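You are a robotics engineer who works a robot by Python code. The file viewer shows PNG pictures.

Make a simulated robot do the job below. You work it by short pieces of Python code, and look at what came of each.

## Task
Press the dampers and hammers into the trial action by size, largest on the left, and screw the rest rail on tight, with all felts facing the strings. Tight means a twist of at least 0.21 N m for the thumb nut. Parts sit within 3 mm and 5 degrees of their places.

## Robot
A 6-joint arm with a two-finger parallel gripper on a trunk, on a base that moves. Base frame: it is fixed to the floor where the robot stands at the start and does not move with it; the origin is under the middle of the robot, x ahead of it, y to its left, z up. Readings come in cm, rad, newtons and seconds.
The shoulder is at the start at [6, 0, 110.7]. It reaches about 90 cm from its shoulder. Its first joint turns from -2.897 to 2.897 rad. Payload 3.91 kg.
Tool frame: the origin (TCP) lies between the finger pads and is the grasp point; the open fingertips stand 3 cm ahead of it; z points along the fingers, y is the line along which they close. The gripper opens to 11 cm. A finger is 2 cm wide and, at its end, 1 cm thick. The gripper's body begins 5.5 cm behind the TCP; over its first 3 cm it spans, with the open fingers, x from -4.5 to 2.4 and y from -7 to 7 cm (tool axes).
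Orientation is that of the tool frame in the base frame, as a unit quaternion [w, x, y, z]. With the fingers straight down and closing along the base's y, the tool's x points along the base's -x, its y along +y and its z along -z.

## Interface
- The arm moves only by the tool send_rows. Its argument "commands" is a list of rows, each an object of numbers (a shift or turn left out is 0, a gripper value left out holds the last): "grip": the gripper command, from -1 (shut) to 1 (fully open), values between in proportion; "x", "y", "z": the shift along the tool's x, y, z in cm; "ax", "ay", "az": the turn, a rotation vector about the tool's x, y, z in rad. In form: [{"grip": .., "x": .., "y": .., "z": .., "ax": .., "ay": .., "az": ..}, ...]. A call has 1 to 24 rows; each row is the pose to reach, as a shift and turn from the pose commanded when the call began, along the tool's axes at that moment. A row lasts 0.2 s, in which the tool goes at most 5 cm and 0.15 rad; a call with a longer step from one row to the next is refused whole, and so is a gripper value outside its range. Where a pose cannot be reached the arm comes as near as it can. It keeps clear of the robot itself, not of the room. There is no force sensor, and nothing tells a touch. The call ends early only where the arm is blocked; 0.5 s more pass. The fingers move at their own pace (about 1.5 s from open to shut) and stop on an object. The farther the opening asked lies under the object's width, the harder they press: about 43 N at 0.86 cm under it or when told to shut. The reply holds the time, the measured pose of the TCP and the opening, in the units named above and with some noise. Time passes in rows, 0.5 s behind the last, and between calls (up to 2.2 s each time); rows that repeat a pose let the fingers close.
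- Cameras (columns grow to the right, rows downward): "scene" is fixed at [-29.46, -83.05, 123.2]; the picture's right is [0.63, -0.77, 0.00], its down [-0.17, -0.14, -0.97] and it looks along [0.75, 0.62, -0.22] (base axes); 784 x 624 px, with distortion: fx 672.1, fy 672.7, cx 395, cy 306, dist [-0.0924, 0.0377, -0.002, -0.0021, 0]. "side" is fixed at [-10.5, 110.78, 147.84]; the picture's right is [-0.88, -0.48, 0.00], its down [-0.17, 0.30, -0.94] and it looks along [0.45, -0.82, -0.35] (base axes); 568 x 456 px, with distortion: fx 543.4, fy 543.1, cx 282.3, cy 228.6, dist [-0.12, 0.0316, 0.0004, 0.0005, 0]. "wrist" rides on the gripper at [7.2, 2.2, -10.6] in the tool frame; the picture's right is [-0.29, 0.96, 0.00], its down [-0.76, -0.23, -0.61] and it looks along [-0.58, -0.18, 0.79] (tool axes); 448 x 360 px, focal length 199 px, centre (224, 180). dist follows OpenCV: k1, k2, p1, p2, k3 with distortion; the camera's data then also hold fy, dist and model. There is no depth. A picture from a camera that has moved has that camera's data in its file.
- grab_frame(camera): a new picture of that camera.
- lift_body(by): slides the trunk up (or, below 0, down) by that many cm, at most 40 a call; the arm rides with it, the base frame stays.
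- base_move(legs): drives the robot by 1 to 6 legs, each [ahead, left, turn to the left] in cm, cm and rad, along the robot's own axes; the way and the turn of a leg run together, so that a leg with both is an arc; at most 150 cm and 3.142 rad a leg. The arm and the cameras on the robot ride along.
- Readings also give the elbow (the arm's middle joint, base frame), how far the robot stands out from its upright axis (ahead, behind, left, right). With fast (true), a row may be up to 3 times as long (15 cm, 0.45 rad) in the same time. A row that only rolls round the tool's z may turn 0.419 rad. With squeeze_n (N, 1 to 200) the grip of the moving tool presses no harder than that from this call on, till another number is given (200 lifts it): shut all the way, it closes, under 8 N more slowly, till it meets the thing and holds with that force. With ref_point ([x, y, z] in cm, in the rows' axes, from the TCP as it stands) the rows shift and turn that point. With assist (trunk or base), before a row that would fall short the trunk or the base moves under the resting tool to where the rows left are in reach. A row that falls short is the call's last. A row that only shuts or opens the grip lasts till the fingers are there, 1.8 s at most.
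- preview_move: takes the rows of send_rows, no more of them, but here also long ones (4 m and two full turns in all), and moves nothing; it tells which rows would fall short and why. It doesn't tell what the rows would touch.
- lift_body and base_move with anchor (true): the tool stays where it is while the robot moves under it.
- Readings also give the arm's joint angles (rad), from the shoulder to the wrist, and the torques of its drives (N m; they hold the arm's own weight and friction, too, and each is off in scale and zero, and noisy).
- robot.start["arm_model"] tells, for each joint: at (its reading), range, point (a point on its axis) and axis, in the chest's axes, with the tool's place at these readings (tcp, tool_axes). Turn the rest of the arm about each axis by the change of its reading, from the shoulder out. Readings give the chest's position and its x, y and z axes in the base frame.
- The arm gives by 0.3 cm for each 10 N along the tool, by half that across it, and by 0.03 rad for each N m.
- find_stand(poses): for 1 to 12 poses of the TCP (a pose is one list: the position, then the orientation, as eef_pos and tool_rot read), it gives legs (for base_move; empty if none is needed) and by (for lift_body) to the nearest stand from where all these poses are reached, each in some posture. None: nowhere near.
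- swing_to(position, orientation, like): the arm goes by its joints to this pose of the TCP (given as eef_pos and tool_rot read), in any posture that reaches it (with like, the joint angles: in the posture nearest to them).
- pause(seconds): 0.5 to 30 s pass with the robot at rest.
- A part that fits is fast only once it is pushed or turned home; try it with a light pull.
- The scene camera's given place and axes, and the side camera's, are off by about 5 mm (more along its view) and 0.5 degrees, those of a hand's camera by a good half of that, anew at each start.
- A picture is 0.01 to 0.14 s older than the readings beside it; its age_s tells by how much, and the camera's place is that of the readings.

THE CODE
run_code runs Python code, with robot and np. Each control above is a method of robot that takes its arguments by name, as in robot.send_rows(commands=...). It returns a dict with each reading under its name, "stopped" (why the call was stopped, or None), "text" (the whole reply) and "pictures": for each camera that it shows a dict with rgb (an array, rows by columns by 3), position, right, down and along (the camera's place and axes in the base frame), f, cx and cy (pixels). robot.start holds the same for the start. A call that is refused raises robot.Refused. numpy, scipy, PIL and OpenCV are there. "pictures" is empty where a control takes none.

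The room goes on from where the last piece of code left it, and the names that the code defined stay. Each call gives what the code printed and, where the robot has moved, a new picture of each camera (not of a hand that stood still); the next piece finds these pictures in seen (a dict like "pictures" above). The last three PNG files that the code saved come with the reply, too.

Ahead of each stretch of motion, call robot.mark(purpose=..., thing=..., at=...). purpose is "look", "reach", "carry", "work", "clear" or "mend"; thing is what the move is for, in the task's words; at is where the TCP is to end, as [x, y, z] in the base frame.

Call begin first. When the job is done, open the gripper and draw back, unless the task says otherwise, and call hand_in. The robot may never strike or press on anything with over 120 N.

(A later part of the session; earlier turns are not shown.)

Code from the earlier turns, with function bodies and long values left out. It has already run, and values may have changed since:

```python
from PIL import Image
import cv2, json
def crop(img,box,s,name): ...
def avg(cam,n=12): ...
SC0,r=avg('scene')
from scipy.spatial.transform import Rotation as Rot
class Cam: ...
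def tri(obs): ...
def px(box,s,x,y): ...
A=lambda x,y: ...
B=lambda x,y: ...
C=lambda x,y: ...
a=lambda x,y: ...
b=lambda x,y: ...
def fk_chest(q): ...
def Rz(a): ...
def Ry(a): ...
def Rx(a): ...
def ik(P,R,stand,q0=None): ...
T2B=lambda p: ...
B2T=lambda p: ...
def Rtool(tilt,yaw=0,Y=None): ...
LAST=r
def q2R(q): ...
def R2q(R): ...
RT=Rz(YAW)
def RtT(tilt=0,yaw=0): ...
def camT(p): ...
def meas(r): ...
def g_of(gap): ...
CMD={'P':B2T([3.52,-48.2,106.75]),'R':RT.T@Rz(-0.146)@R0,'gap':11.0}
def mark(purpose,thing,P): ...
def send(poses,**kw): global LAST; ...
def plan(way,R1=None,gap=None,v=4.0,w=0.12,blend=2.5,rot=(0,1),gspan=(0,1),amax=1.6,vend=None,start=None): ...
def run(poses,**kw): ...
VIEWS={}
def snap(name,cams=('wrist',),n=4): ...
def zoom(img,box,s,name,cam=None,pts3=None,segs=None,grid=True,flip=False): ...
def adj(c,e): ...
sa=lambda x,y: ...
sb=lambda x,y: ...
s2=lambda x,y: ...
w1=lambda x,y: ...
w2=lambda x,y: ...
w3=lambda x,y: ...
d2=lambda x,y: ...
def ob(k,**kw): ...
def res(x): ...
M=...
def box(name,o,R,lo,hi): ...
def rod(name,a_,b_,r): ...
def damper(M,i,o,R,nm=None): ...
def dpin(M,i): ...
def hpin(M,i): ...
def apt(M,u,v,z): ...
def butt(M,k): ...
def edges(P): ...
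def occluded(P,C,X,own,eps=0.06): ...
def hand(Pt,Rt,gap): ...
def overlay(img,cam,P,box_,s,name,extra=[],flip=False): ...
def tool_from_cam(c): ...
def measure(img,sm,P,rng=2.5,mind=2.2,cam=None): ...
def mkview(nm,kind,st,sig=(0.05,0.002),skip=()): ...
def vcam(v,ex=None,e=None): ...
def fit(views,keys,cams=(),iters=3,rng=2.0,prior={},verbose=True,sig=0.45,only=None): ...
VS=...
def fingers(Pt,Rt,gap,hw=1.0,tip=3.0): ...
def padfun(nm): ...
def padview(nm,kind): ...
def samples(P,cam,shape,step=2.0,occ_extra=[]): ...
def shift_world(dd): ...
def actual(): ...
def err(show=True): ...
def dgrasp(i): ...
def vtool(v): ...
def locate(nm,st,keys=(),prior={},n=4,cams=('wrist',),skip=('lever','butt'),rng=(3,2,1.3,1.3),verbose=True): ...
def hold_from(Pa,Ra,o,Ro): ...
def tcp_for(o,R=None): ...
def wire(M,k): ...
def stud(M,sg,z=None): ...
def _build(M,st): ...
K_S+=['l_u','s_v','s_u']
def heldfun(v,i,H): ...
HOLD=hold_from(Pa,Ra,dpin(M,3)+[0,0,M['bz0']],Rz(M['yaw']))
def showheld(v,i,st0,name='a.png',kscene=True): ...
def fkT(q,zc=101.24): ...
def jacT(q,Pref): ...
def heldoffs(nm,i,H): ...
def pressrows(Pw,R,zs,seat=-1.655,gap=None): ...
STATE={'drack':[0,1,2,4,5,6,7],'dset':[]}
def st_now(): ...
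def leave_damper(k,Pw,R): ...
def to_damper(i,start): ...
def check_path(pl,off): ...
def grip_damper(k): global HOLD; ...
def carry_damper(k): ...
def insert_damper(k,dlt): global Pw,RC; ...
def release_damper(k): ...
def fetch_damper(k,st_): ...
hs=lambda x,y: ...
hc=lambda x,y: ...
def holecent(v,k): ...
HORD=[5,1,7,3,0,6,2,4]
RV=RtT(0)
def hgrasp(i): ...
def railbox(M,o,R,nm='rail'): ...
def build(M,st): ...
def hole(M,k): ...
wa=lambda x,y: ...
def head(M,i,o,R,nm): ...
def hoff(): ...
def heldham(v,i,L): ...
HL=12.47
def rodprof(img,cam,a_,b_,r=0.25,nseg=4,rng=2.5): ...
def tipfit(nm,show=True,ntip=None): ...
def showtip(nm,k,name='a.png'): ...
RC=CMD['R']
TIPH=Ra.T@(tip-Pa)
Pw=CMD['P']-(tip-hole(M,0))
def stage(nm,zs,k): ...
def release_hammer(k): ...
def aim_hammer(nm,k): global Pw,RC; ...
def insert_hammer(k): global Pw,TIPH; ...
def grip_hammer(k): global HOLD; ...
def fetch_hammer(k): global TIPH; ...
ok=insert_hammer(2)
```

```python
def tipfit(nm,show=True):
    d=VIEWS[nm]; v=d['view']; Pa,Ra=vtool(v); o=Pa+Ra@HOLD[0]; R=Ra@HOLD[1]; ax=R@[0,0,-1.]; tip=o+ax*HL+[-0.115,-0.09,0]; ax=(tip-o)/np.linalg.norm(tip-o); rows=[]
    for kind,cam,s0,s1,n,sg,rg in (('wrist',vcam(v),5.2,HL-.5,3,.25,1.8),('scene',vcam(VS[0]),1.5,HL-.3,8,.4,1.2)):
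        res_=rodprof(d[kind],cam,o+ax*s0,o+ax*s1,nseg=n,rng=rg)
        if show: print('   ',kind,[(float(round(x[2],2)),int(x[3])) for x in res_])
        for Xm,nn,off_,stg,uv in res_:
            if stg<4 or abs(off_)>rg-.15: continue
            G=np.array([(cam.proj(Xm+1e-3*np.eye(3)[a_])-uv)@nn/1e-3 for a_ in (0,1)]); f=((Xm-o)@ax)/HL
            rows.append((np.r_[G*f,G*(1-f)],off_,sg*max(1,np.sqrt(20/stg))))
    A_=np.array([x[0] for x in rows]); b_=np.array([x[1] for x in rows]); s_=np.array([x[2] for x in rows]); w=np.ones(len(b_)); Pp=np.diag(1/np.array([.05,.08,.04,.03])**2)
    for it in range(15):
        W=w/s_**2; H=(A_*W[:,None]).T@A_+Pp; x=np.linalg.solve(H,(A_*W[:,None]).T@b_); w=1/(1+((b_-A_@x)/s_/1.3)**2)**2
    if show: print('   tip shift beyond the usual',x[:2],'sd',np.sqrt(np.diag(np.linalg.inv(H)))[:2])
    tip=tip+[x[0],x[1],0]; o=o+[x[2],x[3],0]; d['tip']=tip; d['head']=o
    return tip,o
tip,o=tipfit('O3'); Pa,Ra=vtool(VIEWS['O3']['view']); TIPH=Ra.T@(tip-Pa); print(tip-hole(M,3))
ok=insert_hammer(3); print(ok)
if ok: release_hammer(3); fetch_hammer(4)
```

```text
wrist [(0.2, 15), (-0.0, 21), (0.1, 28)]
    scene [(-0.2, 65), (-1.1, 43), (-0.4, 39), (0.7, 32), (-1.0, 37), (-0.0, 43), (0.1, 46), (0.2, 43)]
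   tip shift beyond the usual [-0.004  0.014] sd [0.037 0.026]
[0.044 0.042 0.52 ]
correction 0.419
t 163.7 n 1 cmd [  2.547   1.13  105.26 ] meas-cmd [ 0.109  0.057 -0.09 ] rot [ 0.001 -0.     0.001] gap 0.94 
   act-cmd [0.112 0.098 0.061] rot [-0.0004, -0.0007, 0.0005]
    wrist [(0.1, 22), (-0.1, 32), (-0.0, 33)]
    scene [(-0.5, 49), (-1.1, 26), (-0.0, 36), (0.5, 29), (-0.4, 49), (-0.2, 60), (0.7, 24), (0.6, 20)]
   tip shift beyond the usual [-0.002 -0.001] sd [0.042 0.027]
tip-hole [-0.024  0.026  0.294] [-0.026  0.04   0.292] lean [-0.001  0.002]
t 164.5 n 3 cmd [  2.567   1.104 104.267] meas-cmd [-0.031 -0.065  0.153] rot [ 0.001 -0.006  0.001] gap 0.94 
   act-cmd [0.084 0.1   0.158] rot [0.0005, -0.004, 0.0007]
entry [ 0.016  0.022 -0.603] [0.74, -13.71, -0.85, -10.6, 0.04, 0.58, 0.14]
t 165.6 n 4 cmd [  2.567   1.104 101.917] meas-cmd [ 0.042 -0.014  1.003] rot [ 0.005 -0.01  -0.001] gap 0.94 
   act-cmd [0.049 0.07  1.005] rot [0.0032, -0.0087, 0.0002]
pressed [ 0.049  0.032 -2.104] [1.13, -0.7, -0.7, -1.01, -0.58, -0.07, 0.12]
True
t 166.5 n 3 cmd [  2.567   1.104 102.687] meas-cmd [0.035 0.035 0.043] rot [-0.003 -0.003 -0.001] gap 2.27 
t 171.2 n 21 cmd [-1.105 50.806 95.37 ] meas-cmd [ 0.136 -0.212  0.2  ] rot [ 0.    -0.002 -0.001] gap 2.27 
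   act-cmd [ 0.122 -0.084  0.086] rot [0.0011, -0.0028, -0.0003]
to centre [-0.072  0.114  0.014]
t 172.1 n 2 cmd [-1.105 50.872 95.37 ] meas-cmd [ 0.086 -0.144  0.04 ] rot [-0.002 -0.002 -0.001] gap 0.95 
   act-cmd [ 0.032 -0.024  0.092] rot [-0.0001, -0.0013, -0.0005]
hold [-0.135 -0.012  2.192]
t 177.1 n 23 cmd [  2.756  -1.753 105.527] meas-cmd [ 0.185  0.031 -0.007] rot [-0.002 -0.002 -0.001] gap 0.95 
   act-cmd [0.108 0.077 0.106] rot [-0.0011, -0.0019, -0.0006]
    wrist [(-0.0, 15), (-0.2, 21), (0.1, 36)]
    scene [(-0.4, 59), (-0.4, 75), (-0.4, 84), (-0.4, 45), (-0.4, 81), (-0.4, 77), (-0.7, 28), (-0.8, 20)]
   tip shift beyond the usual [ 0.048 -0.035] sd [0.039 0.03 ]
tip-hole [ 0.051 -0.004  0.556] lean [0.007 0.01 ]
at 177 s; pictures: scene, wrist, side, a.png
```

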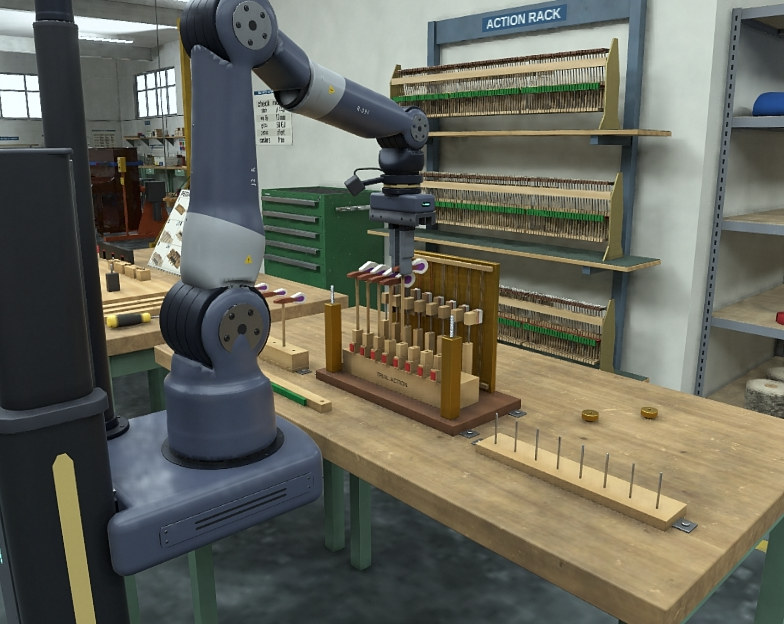

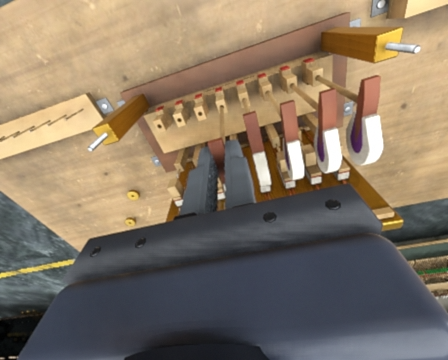

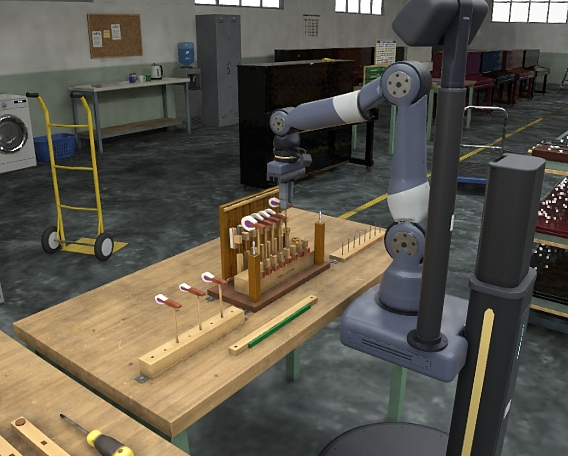

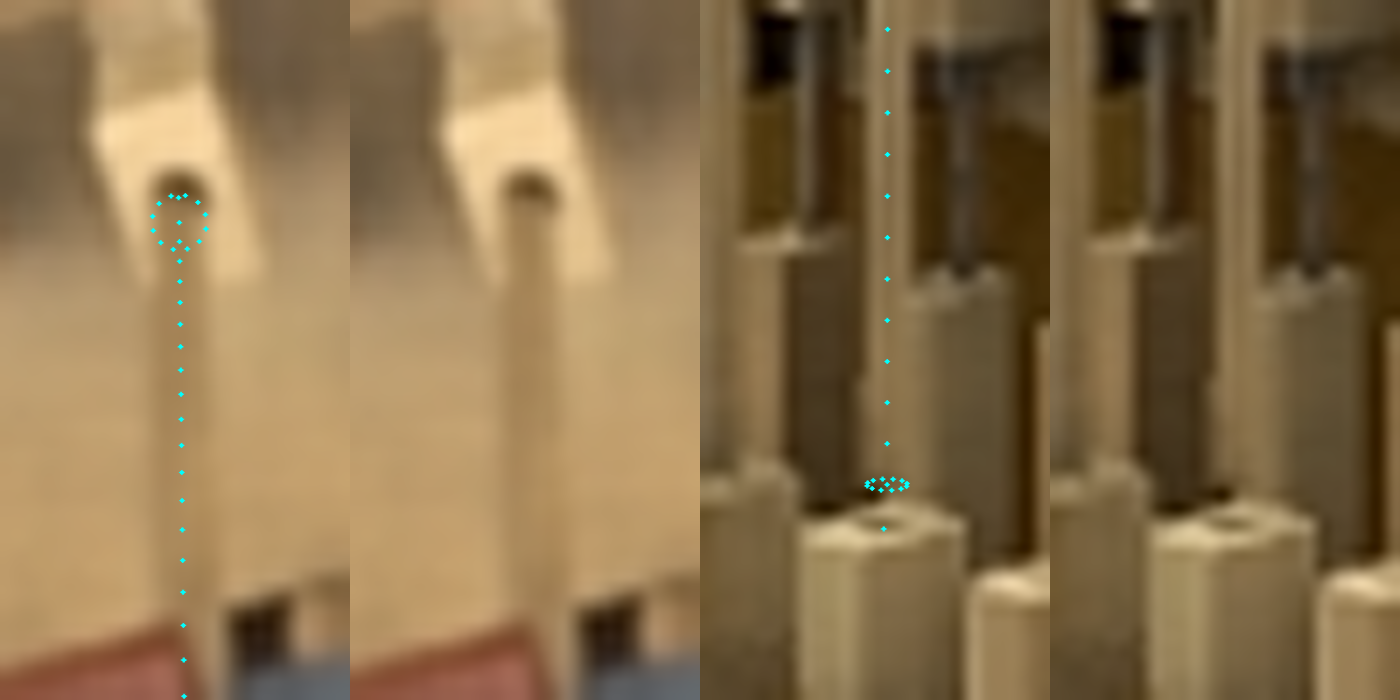

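```python
import inspect
def insert_hammer(k):
    global TIPH,Pw
    Hk=hole(M,k); big=aim_hammer(f'O{k}',k); print('correction',round(big,3))
    mark('work',f'hammer {k+1} by size',Pw+[0,0,-2.07])
    r=send([(Pw+[0,0,z],RC,None) for z in (0.38,0.12,-0.28,-0.7)])
    v,Pa,Ra=locate(f'I{k}',st_now()); d_=Pa+Ra@TIPH-Hk; print('entry',d_,LAST['joint torques'])
    if d_[2]>-0.45: print('NOT IN'); return False
    r=send([(Pw+[0,0,z],RC,None) for z in (-1.3,-2.0,-2.65,-3.05)])
    v,Pa,Ra=locate(f'P{k}',st_now(),cams=('wrist','scene')); d_=Pa+Ra@TIPH-Hk; print('pressed',d_,LAST['joint torques'])
    return d_[2]<-1.97
RVH=Rot.from_rotvec([0.0075,-0.009,0]).as_matrix()@RV
def fetch_hammer(k):
    global TIPH
    i=HORD[k]; Pg=hgrasp(i)+[-0.05,-0.03,-0.1]; P0=CMD['P']
    mark('reach',f'hammer {k+1} by size',Pg)
    pl=plan([P0+[0,0,4.6],np.array([0.3,18.,106.3]),Pg+[0,0,5.0],Pg],RV,blend=[1.6,5,2.2],vend=(1.5,0.8))
    r=run(pl); assert not r['stopped']
    v=grip_hammer(k); HOLD[0][1]=0.02
    assert 0.9<LAST['finger_gap']<1.1
    off=-RVH@HOLD[0]; p0=CMD['P']; Hk=hole(M,k)+[-0.08,-0.03,0]; zc=104.5
    way=[p0+[0,0,6.0],np.array([-4.9,p0[1]-2.0,101.0])+off,np.array([-4.6,min(18,p0[1]-8),103.6])+off]
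    way+=[np.array([-3.6,Hk[1]+0.7,zc])+off,np.array([Hk[0],Hk[1],zc-.3])+off,np.array([Hk[0],Hk[1],Hk[2]+HL+0.42])+off]
    pl=plan(way,RVH,blend=[2.0,3,3,2.5,0.8],vend=(1.5,0.8),rot=(0.2,0.8))
    mark('carry',f'hammer {k+1} by size',np.array([Hk[0],Hk[1],100.82])+off)
    r=run(pl); STATE['hrack'].remove(i); assert not r['stopped']
    v,Pa,Ra=locate(f'O{k}',st_now(),cams=('wrist','scene'),skip=(f'butt{k}',))
    tip,o=tipfit(f'O{k}'); print('tip-hole',tip-hole(M,k),'lean',(o-tip)[:2]/HL); showtip(f'O{k}',k)
    TIPH=Ra.T@(tip-Pa)
ok=insert_hammer(4); print(ok)
if ok: release_hammer(4); fetch_hammer(5)
```

```text
correction 0.357
t 178.3 n 4 cmd [  2.624  -1.879 104.271] meas-cmd [0.095 0.014 0.169] rot [-0.002 -0.005 -0.001] gap 0.95 
   act-cmd [0.069 0.063 0.104] rot [0.0006, -0.0038, -0.0007]
entry [ 0.009  0.034 -0.701] [0.66, -13.37, -0.87, -9.75, 0.18, 0.39, 0.13]
t 179.3 n 4 cmd [  2.624  -1.879 101.921] meas-cmd [-0.045  0.003  1.059] rot [ 0.001 -0.008 -0.001] gap 0.95 
   act-cmd [0.024 0.064 1.036] rot [0.0004, -0.009, -0.0003]
pressed [ 0.04   0.032 -2.117] [0.8, -0.08, -0.64, -0.87, -0.15, -0.32, 0.15]
True
t 180.3 n 3 cmd [  2.624  -1.879 102.691] meas-cmd [ 0.037 -0.005  0.129] rot [ 0.    -0.    -0.001] gap 2.25 
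t 184.1 n 16 cmd [-1.129 29.198 95.37 ] meas-cmd [0.15  0.059 0.12 ] rot [-0.    -0.     0.001] gap 2.25 
   act-cmd [0.11  0.144 0.19 ] rot [0.0008, -0.0012, -0.0005]
to centre [-0.06  -0.114 -0.09 ]
t 185.0 n 2 cmd [-1.129 29.104 95.37 ] meas-cmd [0.156 0.113 0.2  ] rot [-0.002 -0.     0.001] gap 0.95 
   act-cmd [0.098 0.116 0.128] rot [-0.0001, -0.0003, -0.0007]
hold [-0.071  0.008  2.228]
t 189.1 n 18 cmd [  2.716  -4.86  105.531] meas-cmd [0.006 0.004 0.209] rot [-0.003 -0.001 -0.001] gap 0.95 
   act-cmd [-0.032  0.054  0.111] rot [-0.0024, -0.001, 0.0012]
    wrist [(0.4, 16), (0.4, 11), (0.1, 14)]
    scene [(-0.5, 68), (-0.2, 64), (-0.2, 50), (-0.2, 34), (-0.1, 98), (-0.1, 87), (-0.1, 58), (-0.0, 40)]
   tip shift beyond the usual [0.023 0.017] sd [0.036 0.03 ]
tip-hole [-0.081  0.012  0.532] lean [-0.001  0.001]
at 189 s; pictures: scene, wrist, side, a.png
```

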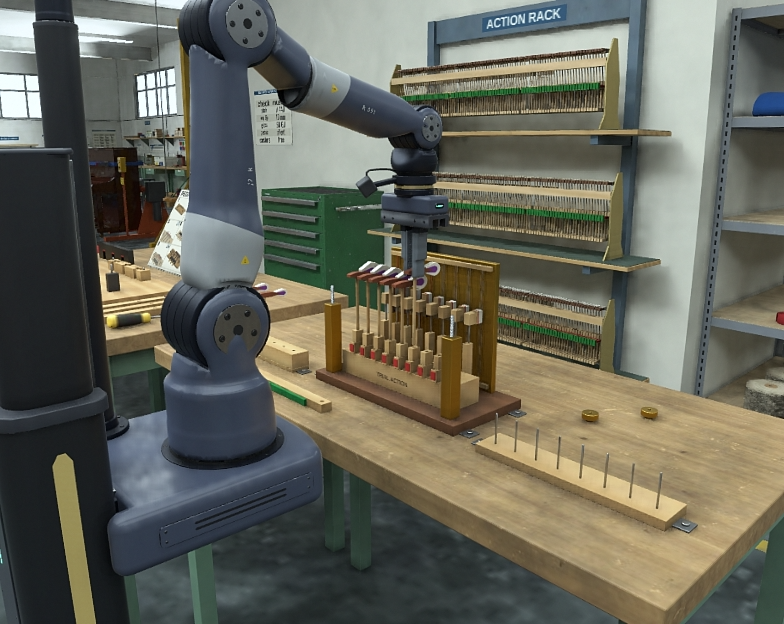

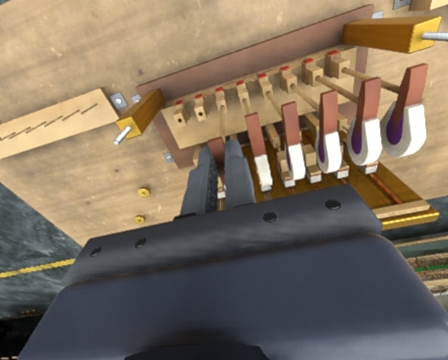

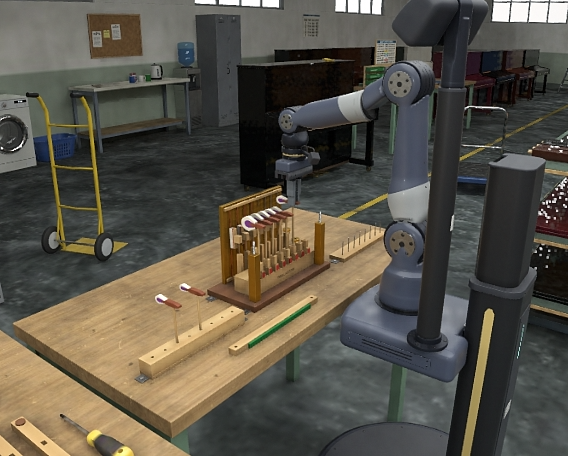

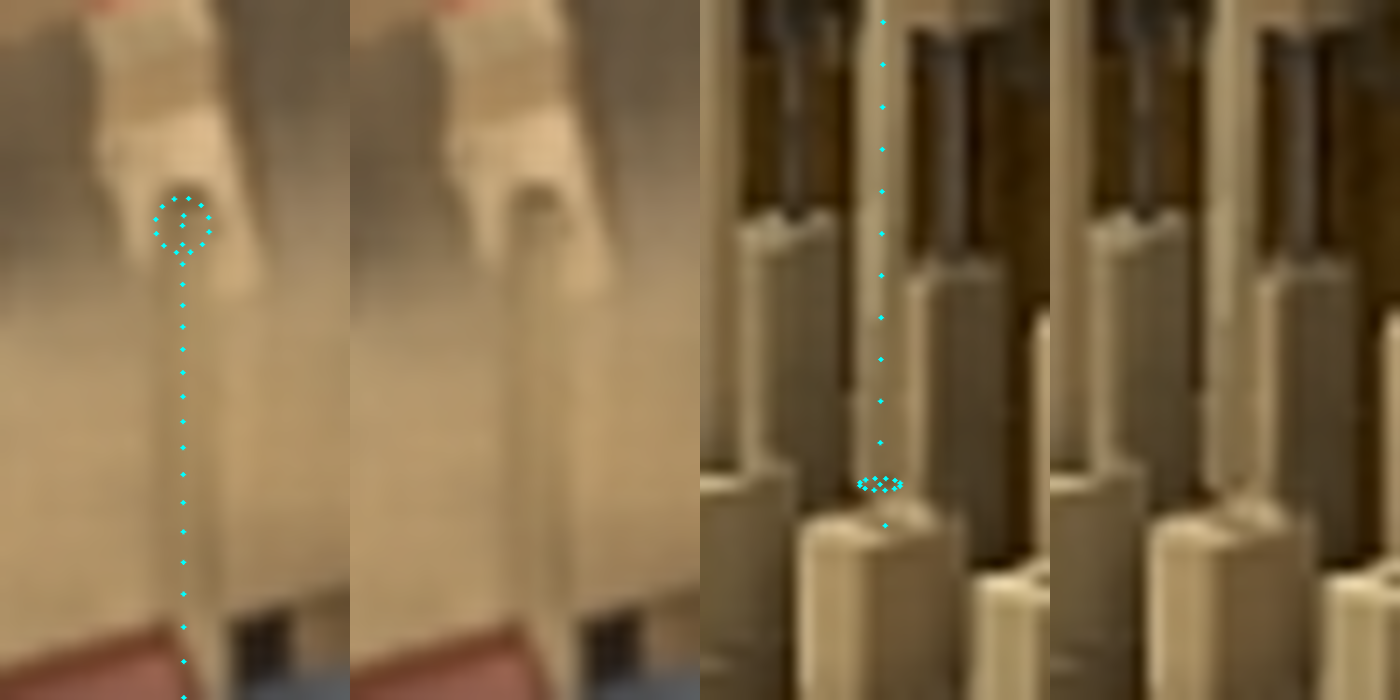

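```python
ok=insert_hammer(5); print(ok)
if ok: release_hammer(5); fetch_hammer(6)
```

```text
correction 0.044
t 190.3 n 4 cmd [  2.761  -4.859 104.299] meas-cmd [0.111 0.014 0.171] rot [-0.003 -0.003 -0.001] gap 0.95 
   act-cmd [0.055 0.085 0.069] rot [-0.0026, -0.0014, 0.0007]
entry [ 0.056  0.04  -0.742] [0.39, -14.16, -0.5, -10.31, -0.08, 0.09, 0.2]
t 191.2 n 4 cmd [  2.761  -4.859 101.949] meas-cmd [-0.128  0.06   1.141] rot [-0.002 -0.007 -0.001] gap 0.95 
   act-cmd [-0.058  0.073  1.035] rot [-0.0024, -0.0091, 0.0004]
pressed [ 0.057  0.031 -2.125] [1.02, -1.97, -0.72, -0.53, -0.05, -0.46, 0.09]
True
t 192.2 n 3 cmd [  2.761  -4.859 102.719] meas-cmd [0.073 0.069 0.091] rot [-0.001  0.003  0.001] gap 2.26 
t 196.7 n 20 cmd [-1.113 43.603 95.37 ] meas-cmd [0.018 0.049 0.11 ] rot [-0.002 -0.006  0.001] gap 2.26 
   act-cmd [0.023 0.002 0.036] rot [-0.0008, -0.0071, 0.0004]
to centre [0.027 0.028 0.064]
t 197.4 n 1 cmd [-1.113 43.603 95.37 ] meas-cmd [0.019 0.039 0.13 ] rot [0.002 0.    0.001] gap 0.95 
   act-cmd [0.04  0.005 0.051] rot [0.0022, -0.0002, 0.0003]
hold [-0.13   0.02   2.151]
t 202.2 n 23 cmd [  2.655  -7.86  105.454] meas-cmd [ 0.218 -0.097  0.056] rot [-0.001  0.001  0.001] gap 0.95 
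   act-cmd [0.132 0.062 0.051] rot [-0.0027, 0.0026, 0.0009]
    wrist [(0.4, 27), (0.4, 26), (0.2, 17)]
    scene [(-0.3, 55), (-0.0, 41), (-0.0, 63), (-0.2, 57), (-0.0, 88), (-0.0, 88), (0.5, 58), (0.5, 50)]
   tip shift beyond the usual [0.002 0.046] sd [0.038 0.028]
tip-hole [0.011 0.014 0.471] lean [0.004 0.001]
at 202 s; pictures: scene, wrist, side, a.png
```

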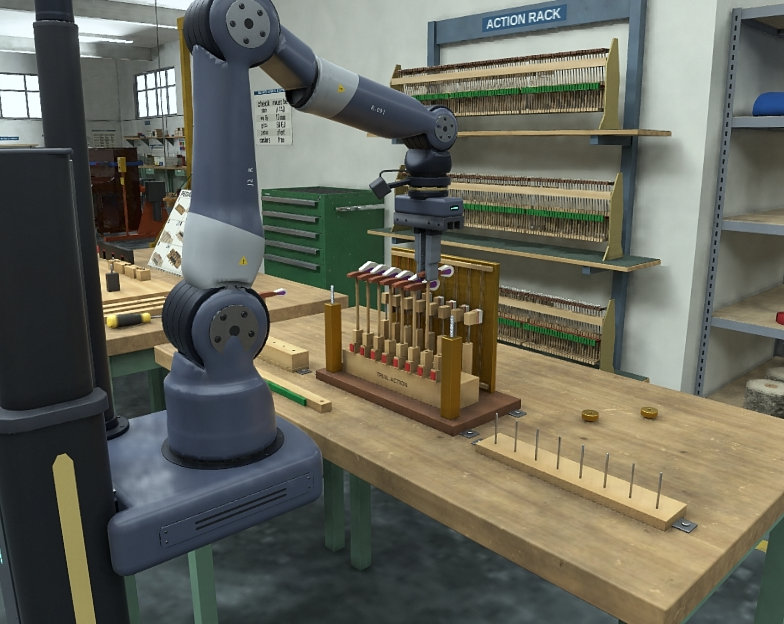

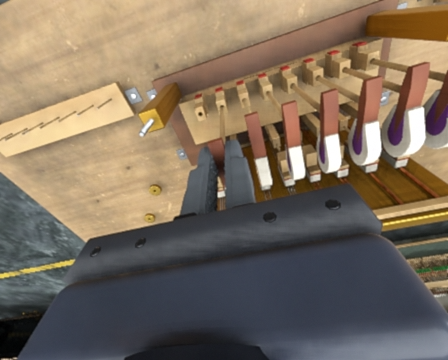

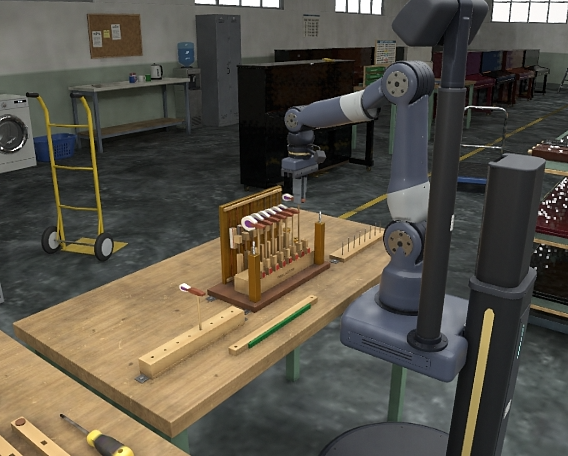

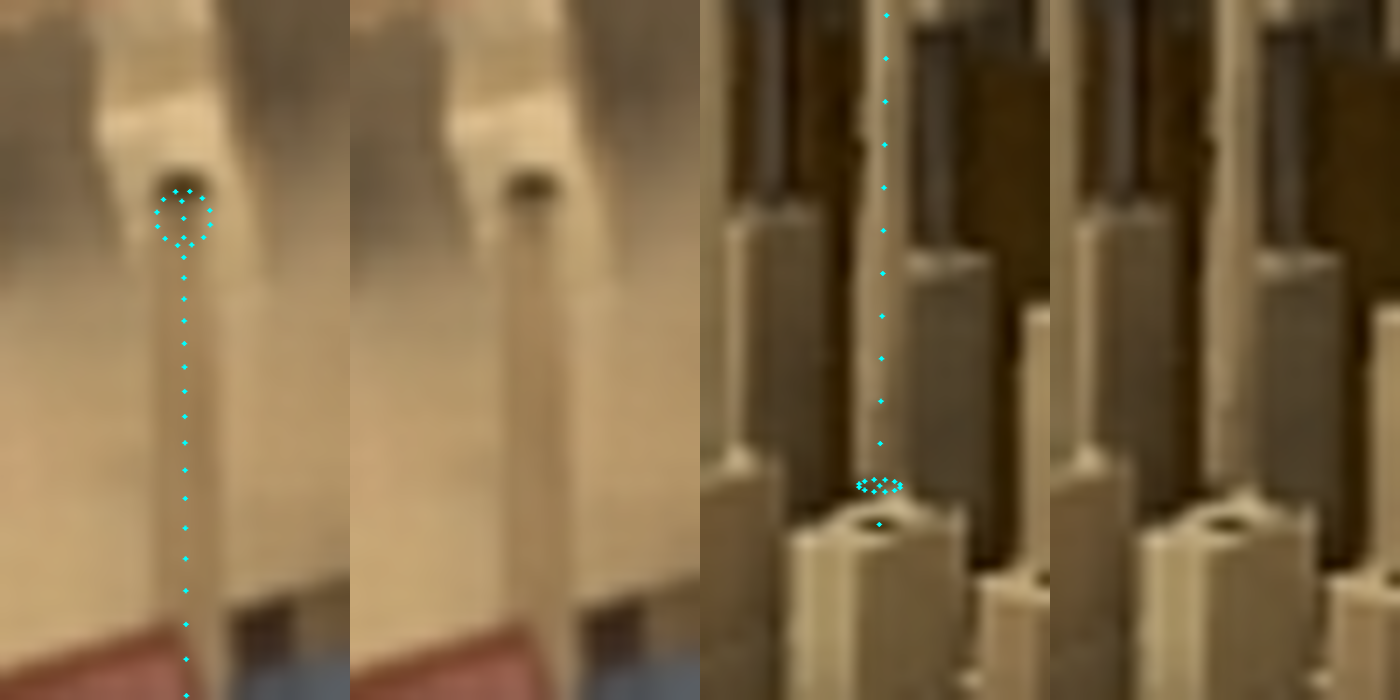

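```python
ok=insert_hammer(6); print(ok)
if ok: release_hammer(6); fetch_hammer(7)
```

```text
correction 0.106
t 203.5 n 4 cmd [  2.612  -7.875 104.283] meas-cmd [ 0.119 -0.013  0.147] rot [0.    0.002 0.001] gap 0.95 
   act-cmd [0.082 0.062 0.054] rot [-0.0012, 0.0002, 0.0011]
entry [ 0.014  0.039 -0.697] [0.61, -14.12, -0.62, -11.27, 0.28, 0.26, 0.13]
t 204.5 n 4 cmd [  2.612  -7.875 101.933] meas-cmd [-0.039 -0.036  1.097] rot [ 0.001 -0.006  0.001] gap 0.95 
   act-cmd [-0.017  0.054  0.951] rot [0.0004, -0.0073, 0.0007]
pressed [ 0.025  0.055 -2.147] [0.88, -3.29, -0.53, -0.6, 0.02, -0.05, 0.1]
True
t 205.8 n 3 cmd [  2.612  -7.875 102.703] meas-cmd [-0.014 -0.002  0.127] rot [-0.001 -0.004 -0.001] gap 2.26 
t 210.2 n 19 cmd [-1.121 36.4   95.37 ] meas-cmd [-0.007  0.02  -0.06 ] rot [ 0.002 -0.004 -0.001] gap 2.26 
   act-cmd [ 0.017  0.081 -0.004] rot [0.0, -0.0048, 0.0001]
to centre [ 0.033 -0.051  0.104]
t 210.9 n 2 cmd [-1.121 36.351 95.37 ] meas-cmd [-0.012  0.1   -0.03 ] rot [ 0.    -0.004 -0.001] gap 0.94 
   act-cmd [0.014 0.16  0.02 ] rot [-0.0011, -0.0043, -0.0001]
hold [-0.147 -0.077  2.121]
t 215.5 n 21 cmd [  2.635 -10.861 105.424] meas-cmd [ 0.02  -0.019  0.056] rot [ 0.001 -0.     0.001] gap 0.94 
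   act-cmd [0.059 0.039 0.076] rot [-0.0003, -0.0021, 0.0002]
    wrist [(0.1, 24), (-0.3, 18), (-1.4, 16)]
    scene [(-0.6, 67), (-0.5, 55), (-0.2, 65), (-0.1, 81), (-0.3, 86), (-0.2, 67), (0.2, 40), (0.3, 32)]
   tip shift beyond the usual [-0.001 -0.016] sd [0.04  0.037]
tip-hole [-0.048  0.006  0.497] lean [ 0.004 -0.   ]
at 215 s; pictures: scene, wrist, side, a.png
```

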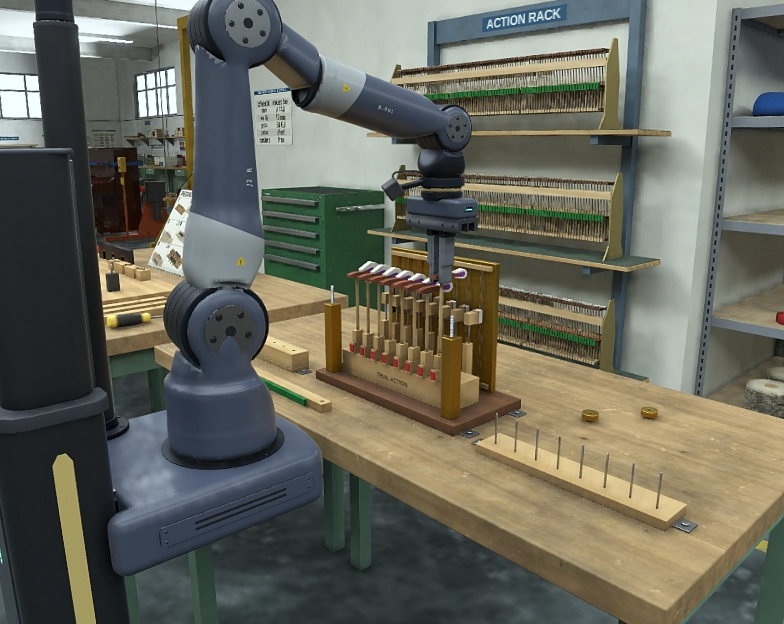

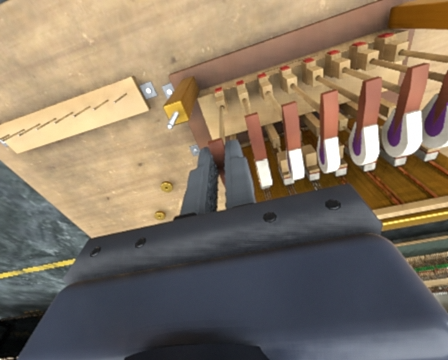

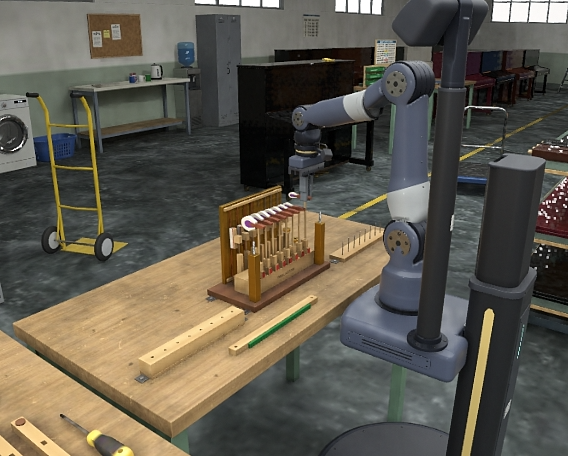

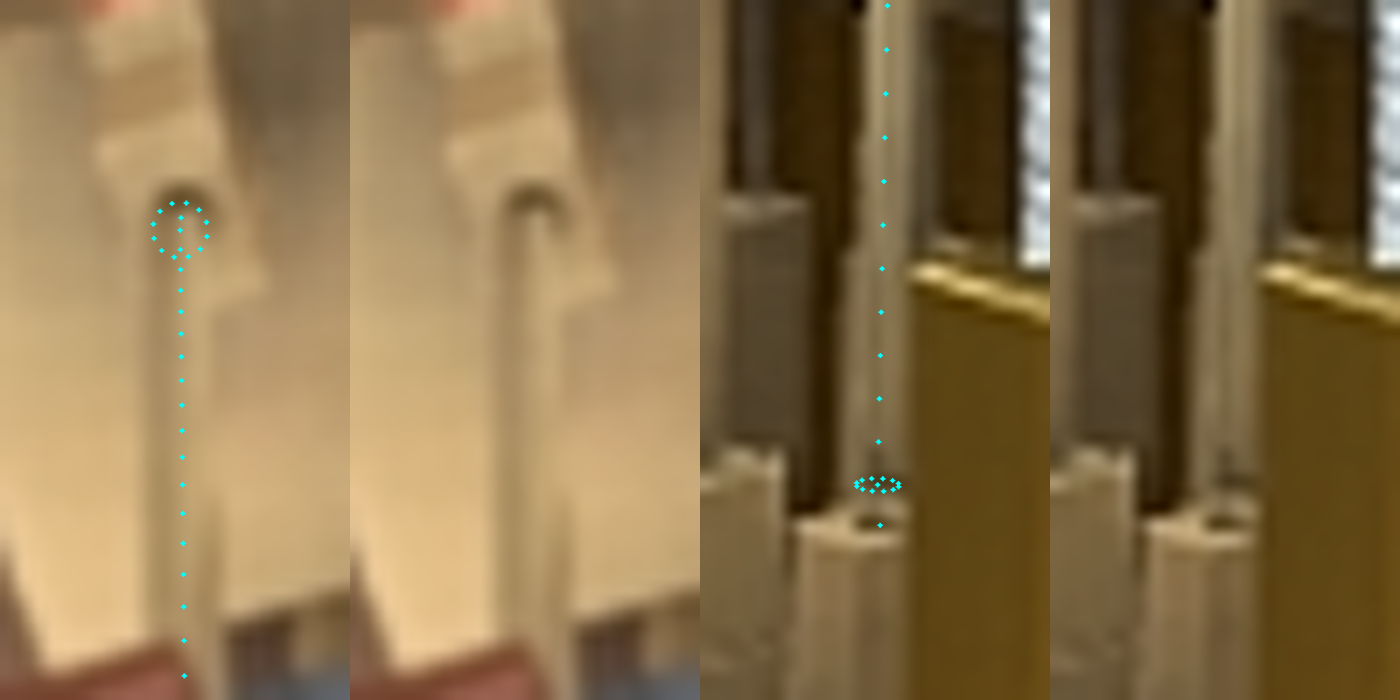

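```python
ok=insert_hammer(7); print(ok)
if ok: release_hammer(7)
v,Pa,Ra=locate('HH',st_now(),cams=('wrist','scene','side'),n=8)
overlay(v['img'],vcam(v),build(M,st_now()),(100,0,448,220),4,'a.png',v['occ'])
overlay(VIEWS['HH']['scene'],vcam(VS[0]),build(M,st_now()),(320,240,510,400),6.5,'b.png')
print({k:round(M[k],3) for k in M if k.startswith(('r_','rf_','s_','p_'))})
```

```text
correction 0.048
t 216.5 n 4 cmd [  2.682 -10.859 104.226] meas-cmd [0.019 0.006 0.164] rot [ 0.002 -0.004 -0.001] gap 0.94 
   act-cmd [0.023 0.085 0.069] rot [0.0004, -0.0055, 0.0002]
entry [ 0.013  0.064 -0.707] [0.86, -15.09, -0.51, -10.25, -0.11, 0.43, 0.13]
t 217.5 n 4 cmd [  2.682 -10.859 101.876] meas-cmd [0.079 0.076 1.054] rot [ 0.002 -0.006 -0.001] gap 0.94 
   act-cmd [0.055 0.066 0.998] rot [0.0018, -0.0067, 0.0]
pressed [ 0.064  0.066 -2.127] [0.39, -2.94, -0.86, -3.23, -0.25, -1.15, 0.17]
True
t 218.4 n 3 cmd [  2.682 -10.859 102.646] meas-cmd [-0.013 -0.19   0.154] rot [ 0.002 -0.006 -0.001] gap 2.26 
   act-cmd [0.011 0.045 0.081] rot [0.0007, -0.0074, -0.0002]
{'p_v': np.float64(15.115), 'p_h': np.float64(1.085), 'p_z': np.float64(94.807), 's_z': 98.4, 's_v': np.float64(15.152), 's_u': np.float64(-0.154), 'r_u': np.float64(-9.912), 'r_v': np.float64(19.281), 'r_yaw': np.float64(-0.003), 'r_hw': np.float64(1.104), 'r_hl': np.float64(16.39), 'r_z': np.float64(81.544), 'rf_u': np.float64(0.552), 'rf_hl': np.float64(12.111), 'rf_z0': 80.15, 'rf_z1': 81.45}
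at 218 s; pictures: scene, wrist, side, a.png, b.png
```

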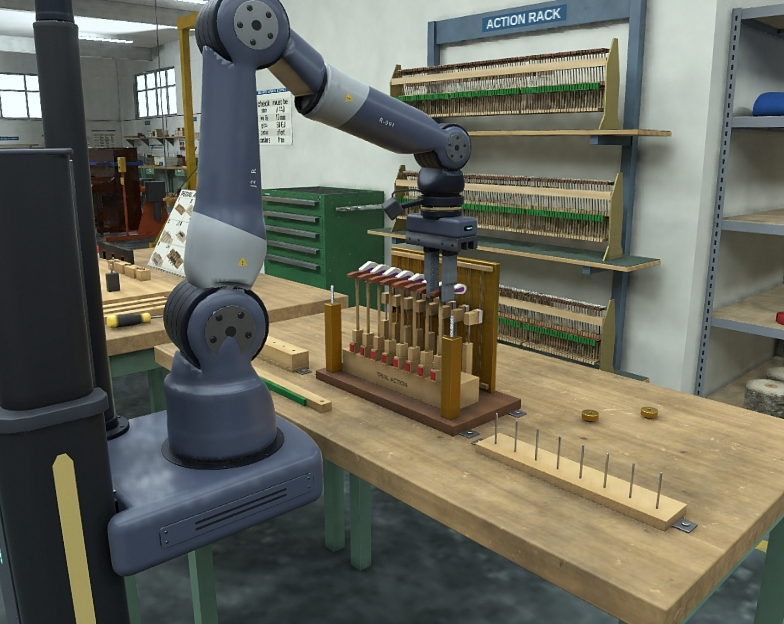

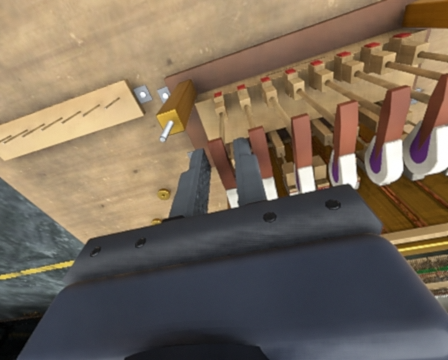

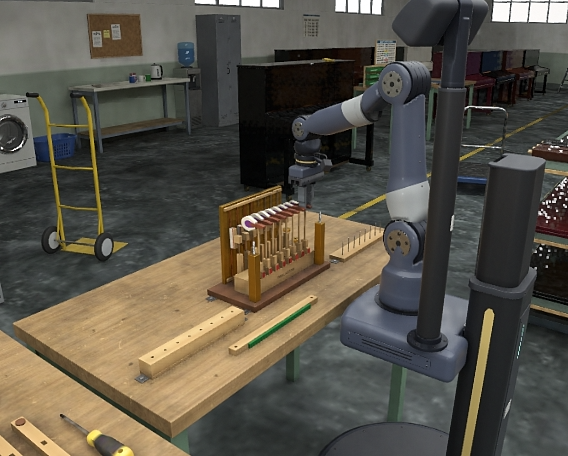

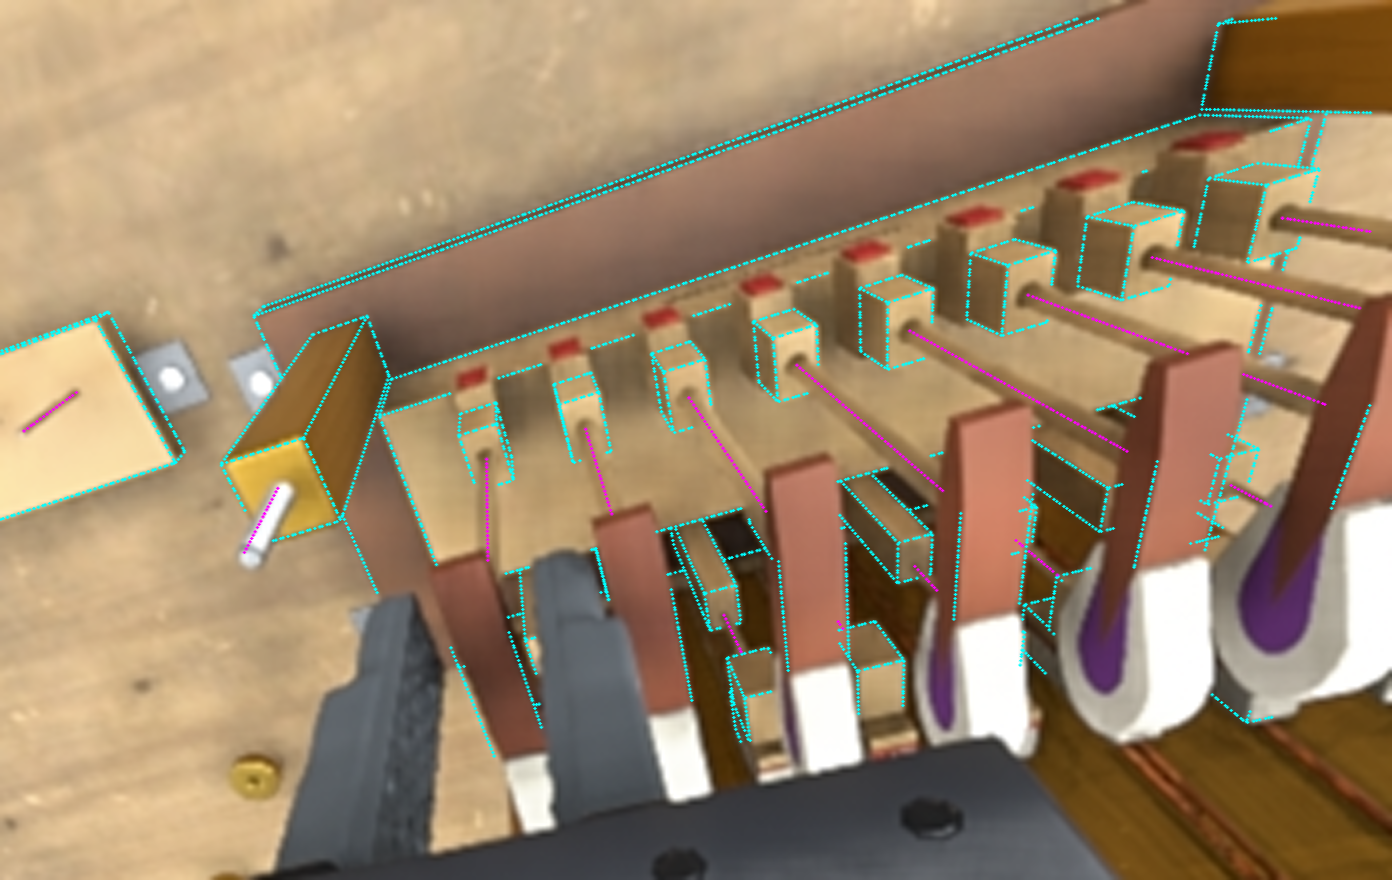

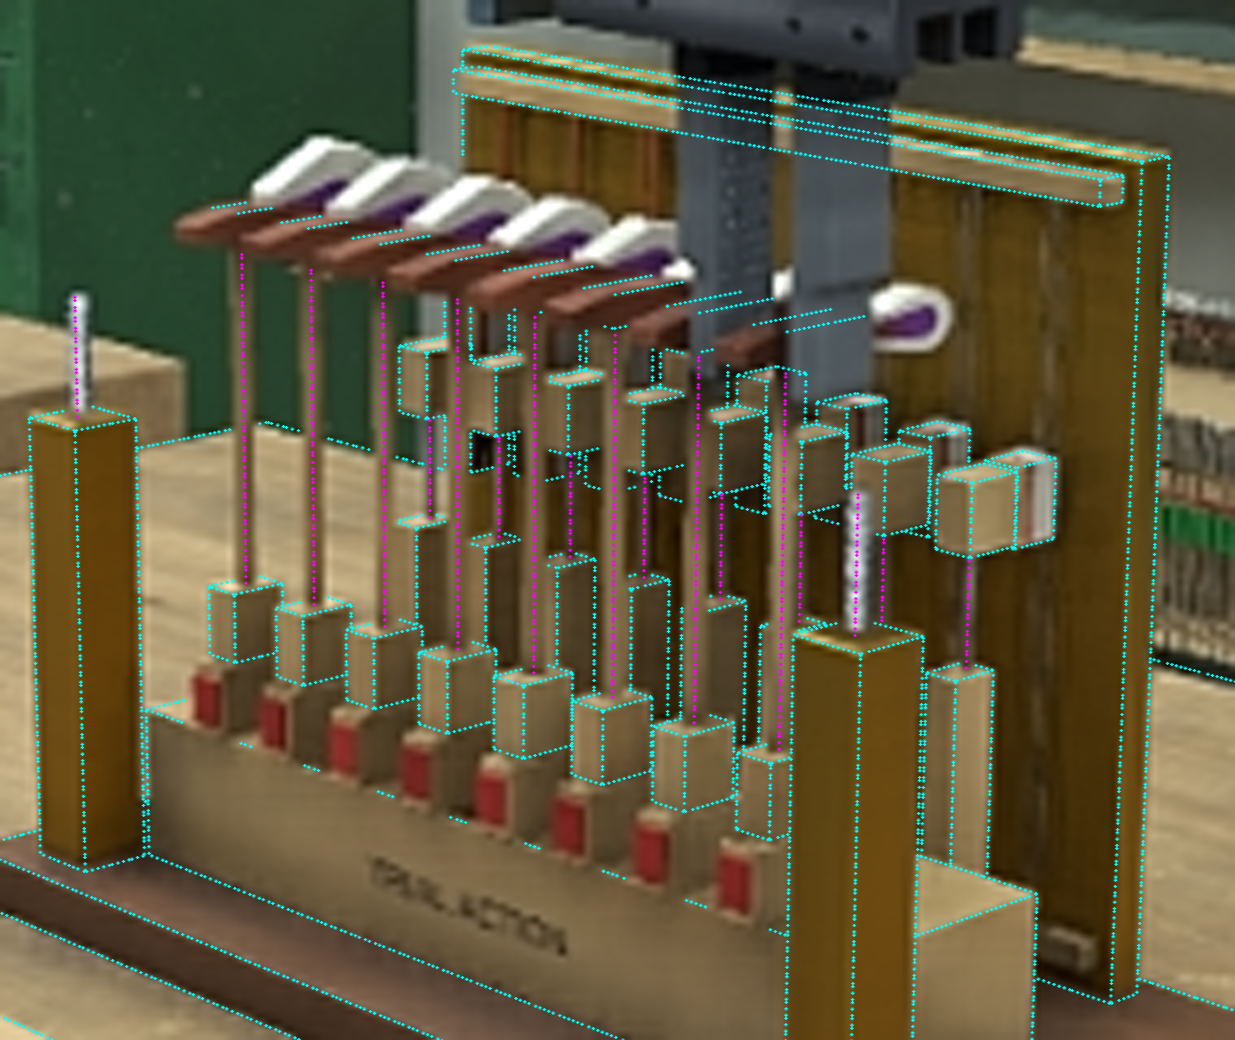

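```python
M['s_u']=0.; M['s_v']=15.11
K_S=[k for k in K_S if k not in ('s_u','s_v')]
cS=vcam(VS[0]); ims=[]
ang=np.linspace(0,2*np.pi,16,endpoint=False); ring=np.c_[np.cos(ang),np.sin(ang),0*ang]
for img,cam,sg,h in ((SC0['rgb'],cS,1,8),(SC0['rgb'],cS,-1,8),(VS[5]['img'],vcam(VS[5]),-1,14),(VIEWS['dd']['wrist'],None,-1,20)):
    if cam is None:
        vv=mkview('dd','wrist',{'drack':[],'dset':list(range(8))},sig=(.1,.003)); fit([vv],[],iters=4,rng=[3,2,1.3,1.3],verbose=False); cam=vcam(vv)
    c=cam.proj(stud(M,sg)).astype(int); ims.append(cv2.resize(zoom(img,(c[0]-h,c[1]-h,c[0]+h,c[1]+h),200/h,None,cam,list(stud(M,sg)+.3*ring)),(400,400)))
Image.fromarray(np.hstack(ims)).save('a.png')
o=hole(M,7)*[1,1,0]+[0,-.52,100.82]
prof=[o+[u_,0,z_] for u_,z_ in ((-1.85,.15),(-1.85,-.15),(-1.1,-.31),(-.4,-.46),(0,-.46))]
o0=hole(M,0)*[1,1,0]+[0,-.52,100.82]
zoom(VIEWS['HH']['scene'],(340,262,380,292),25,'b.png',cS,[p-o+o0 for p in prof])
STAND=(15.43,-10.9,-0.146,101.24)
def qof(P,R,q0=None): return ik(T2B(P),RT@R,STAND,q0)
GV=13.5
Rr=Rz(M['yaw']+M['r_yaw']); Pgr=np.array([M['r_u'],M['r_v'],0])+Rr@[0,-GV,0]+[0,0,83.3]
for P,yw in ((Pgr,np.pi/2),(Pgr+[0,0,26],np.pi/2),([-7,12,109.5],0),([-5,13.2,102],-np.pi/2),([0.7,13.2,98],-np.pi/2)):
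    print(np.array(P),yw,qof(P,RtT(0,yw)))
```

```text
[-9.967  5.782 83.3  ] 1.5707963267948966 (array([-0.436,  0.454,  0.   ,  2.23 ,  0.   ,  0.457, -1.136]), np.float64(3.604146720696301e-10))
[ -9.967   5.782 109.3  ] 1.5707963267948966 (array([-0.436, -0.126,  0.   ,  1.822,  0.   ,  1.445, -1.136]), np.float64(1.7716471966644174e-12))
[ -7.   12.  109.5] 0 (array([-0.578,  0.032,  0.   ,  1.68 , -0.   ,  1.429,  0.577]), np.float64(5.29800832257546e-13))
[ -5.   13.2 102. ] -1.5707963267948966 (array([-0.575,  0.169,  0.   ,  1.777, -0.   ,  1.195,  2.145]), np.float64(3.897055015633027e-14))
[ 0.7 13.2 98. ] -1.5707963267948966 (array([-0.494,  0.351,  0.   ,  1.692, -0.   ,  1.098,  2.064]), np.float64(1.672477229566427e-14))
at 218 s; pictures: a.png, b.png
```

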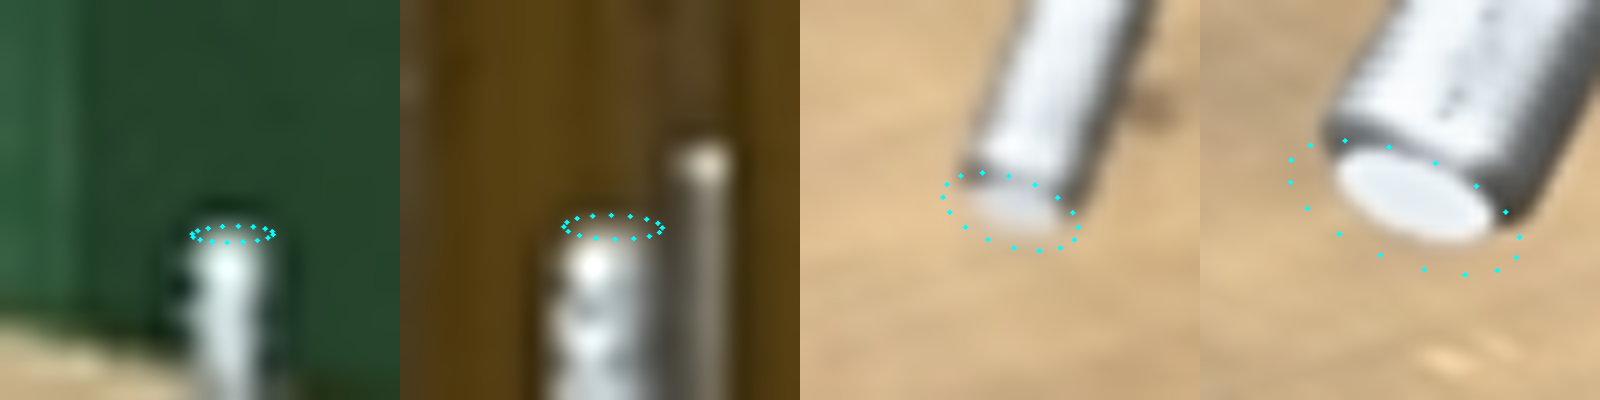

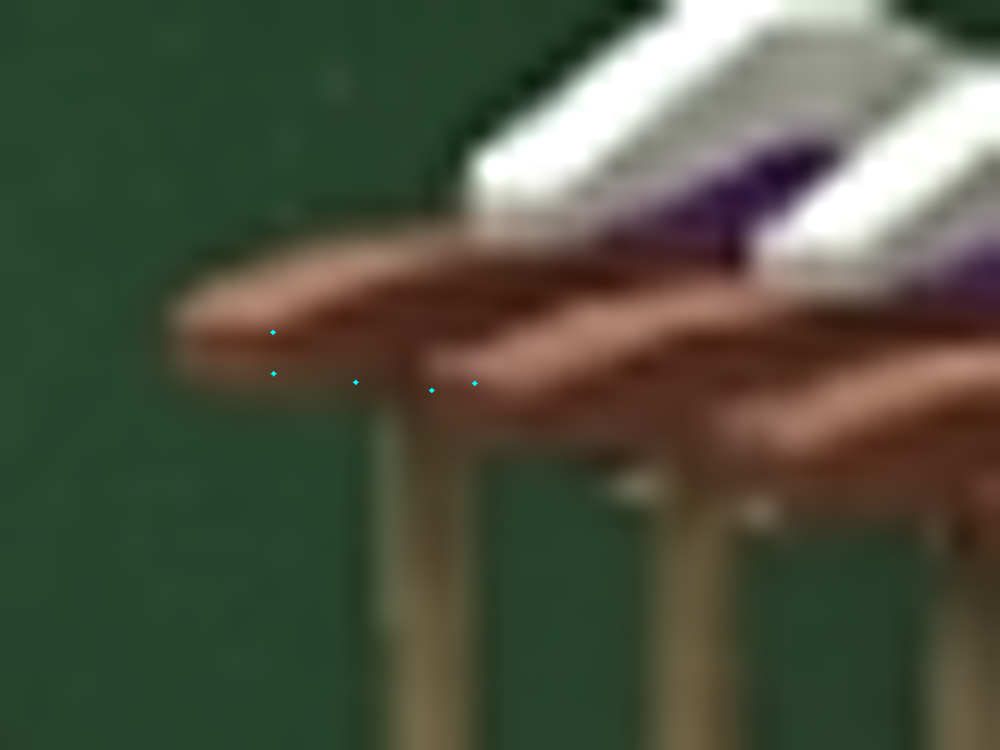

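```python
M['s_z']=98.36
RR=RtT(0,np.pi/2+M['yaw']+M['r_yaw']); P0=CMD['P']
mark('reach','rest rail',Pgr)
pl=plan([P0+[0,0,4.2],np.array([-8.5,-1.,104.5]),Pgr+[0,0,9],Pgr+[0,0,0.25]],RR,gap=3.6,blend=[1.5,5,4],rot=(0.12,0.82),gspan=(0.2,1),w=0.14,vend=(1.5,0.8))
check_path(pl,0)
r=run(pl)
v,Pa,Ra=locate('R0',st_now(),cams=('wrist','scene','side'),verbose=True,keys=['r_u','r_v','r_yaw'],prior={'r_u':(M['r_u'],.04),'r_v':(M['r_v'],.04),'r_yaw':(M['r_yaw'],.002)})
overlay(v['img'],vcam(v),build(M,st_now()),(0,0,448,230),3.2,'a.png',v['occ']); print(Pa-Pgr)
```

```text
[[  2.68 -10.86 103.64]
 [  2.65 -10.84 105.76]
 [  2.   -10.26 106.63]
 [  0.3   -8.76 106.35]
 [ -1.95  -6.77 105.87]
 [ -3.8   -5.14 105.49]
 [ -5.44  -3.68 105.1 ]
 [ -6.83  -2.27 104.41]
 [ -7.9   -0.93 103.34]
 [ -8.62   0.29 101.91]
 [ -9.01   1.38 100.21]
 [ -9.24   2.43  98.32]
 [ -9.49   3.59  96.25]
 [ -9.75   4.8   93.72]
 [ -9.94   5.68  90.07]
 [ -9.97   5.78  86.76]
 [ -9.97   5.78  85.04]
 [ -9.97   5.78  84.23]
 [ -9.97   5.78  83.55]]
t 222.6 n 19 cmd [-9.967  5.782 83.55 ] meas-cmd [0.083 0.22  0.05 ] rot [-0.004 -0.002 -0.003] gap 3.53 
r_u=-9.901(0.025)  r_v=19.244(0.025)  r_yaw=-0.003(0.002)
R0 wrist 453 mad 0.21 [0.0049, -0.0342, 0.0307, -0.0014, -0.0027, -0.0022]
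   act-cmd [-0.004  0.232 -0.079] rot [-0.003, 0.0008, -0.0037]
[-0.004  0.232  0.171]
at 223 s; pictures: scene, wrist, side, a.png
```

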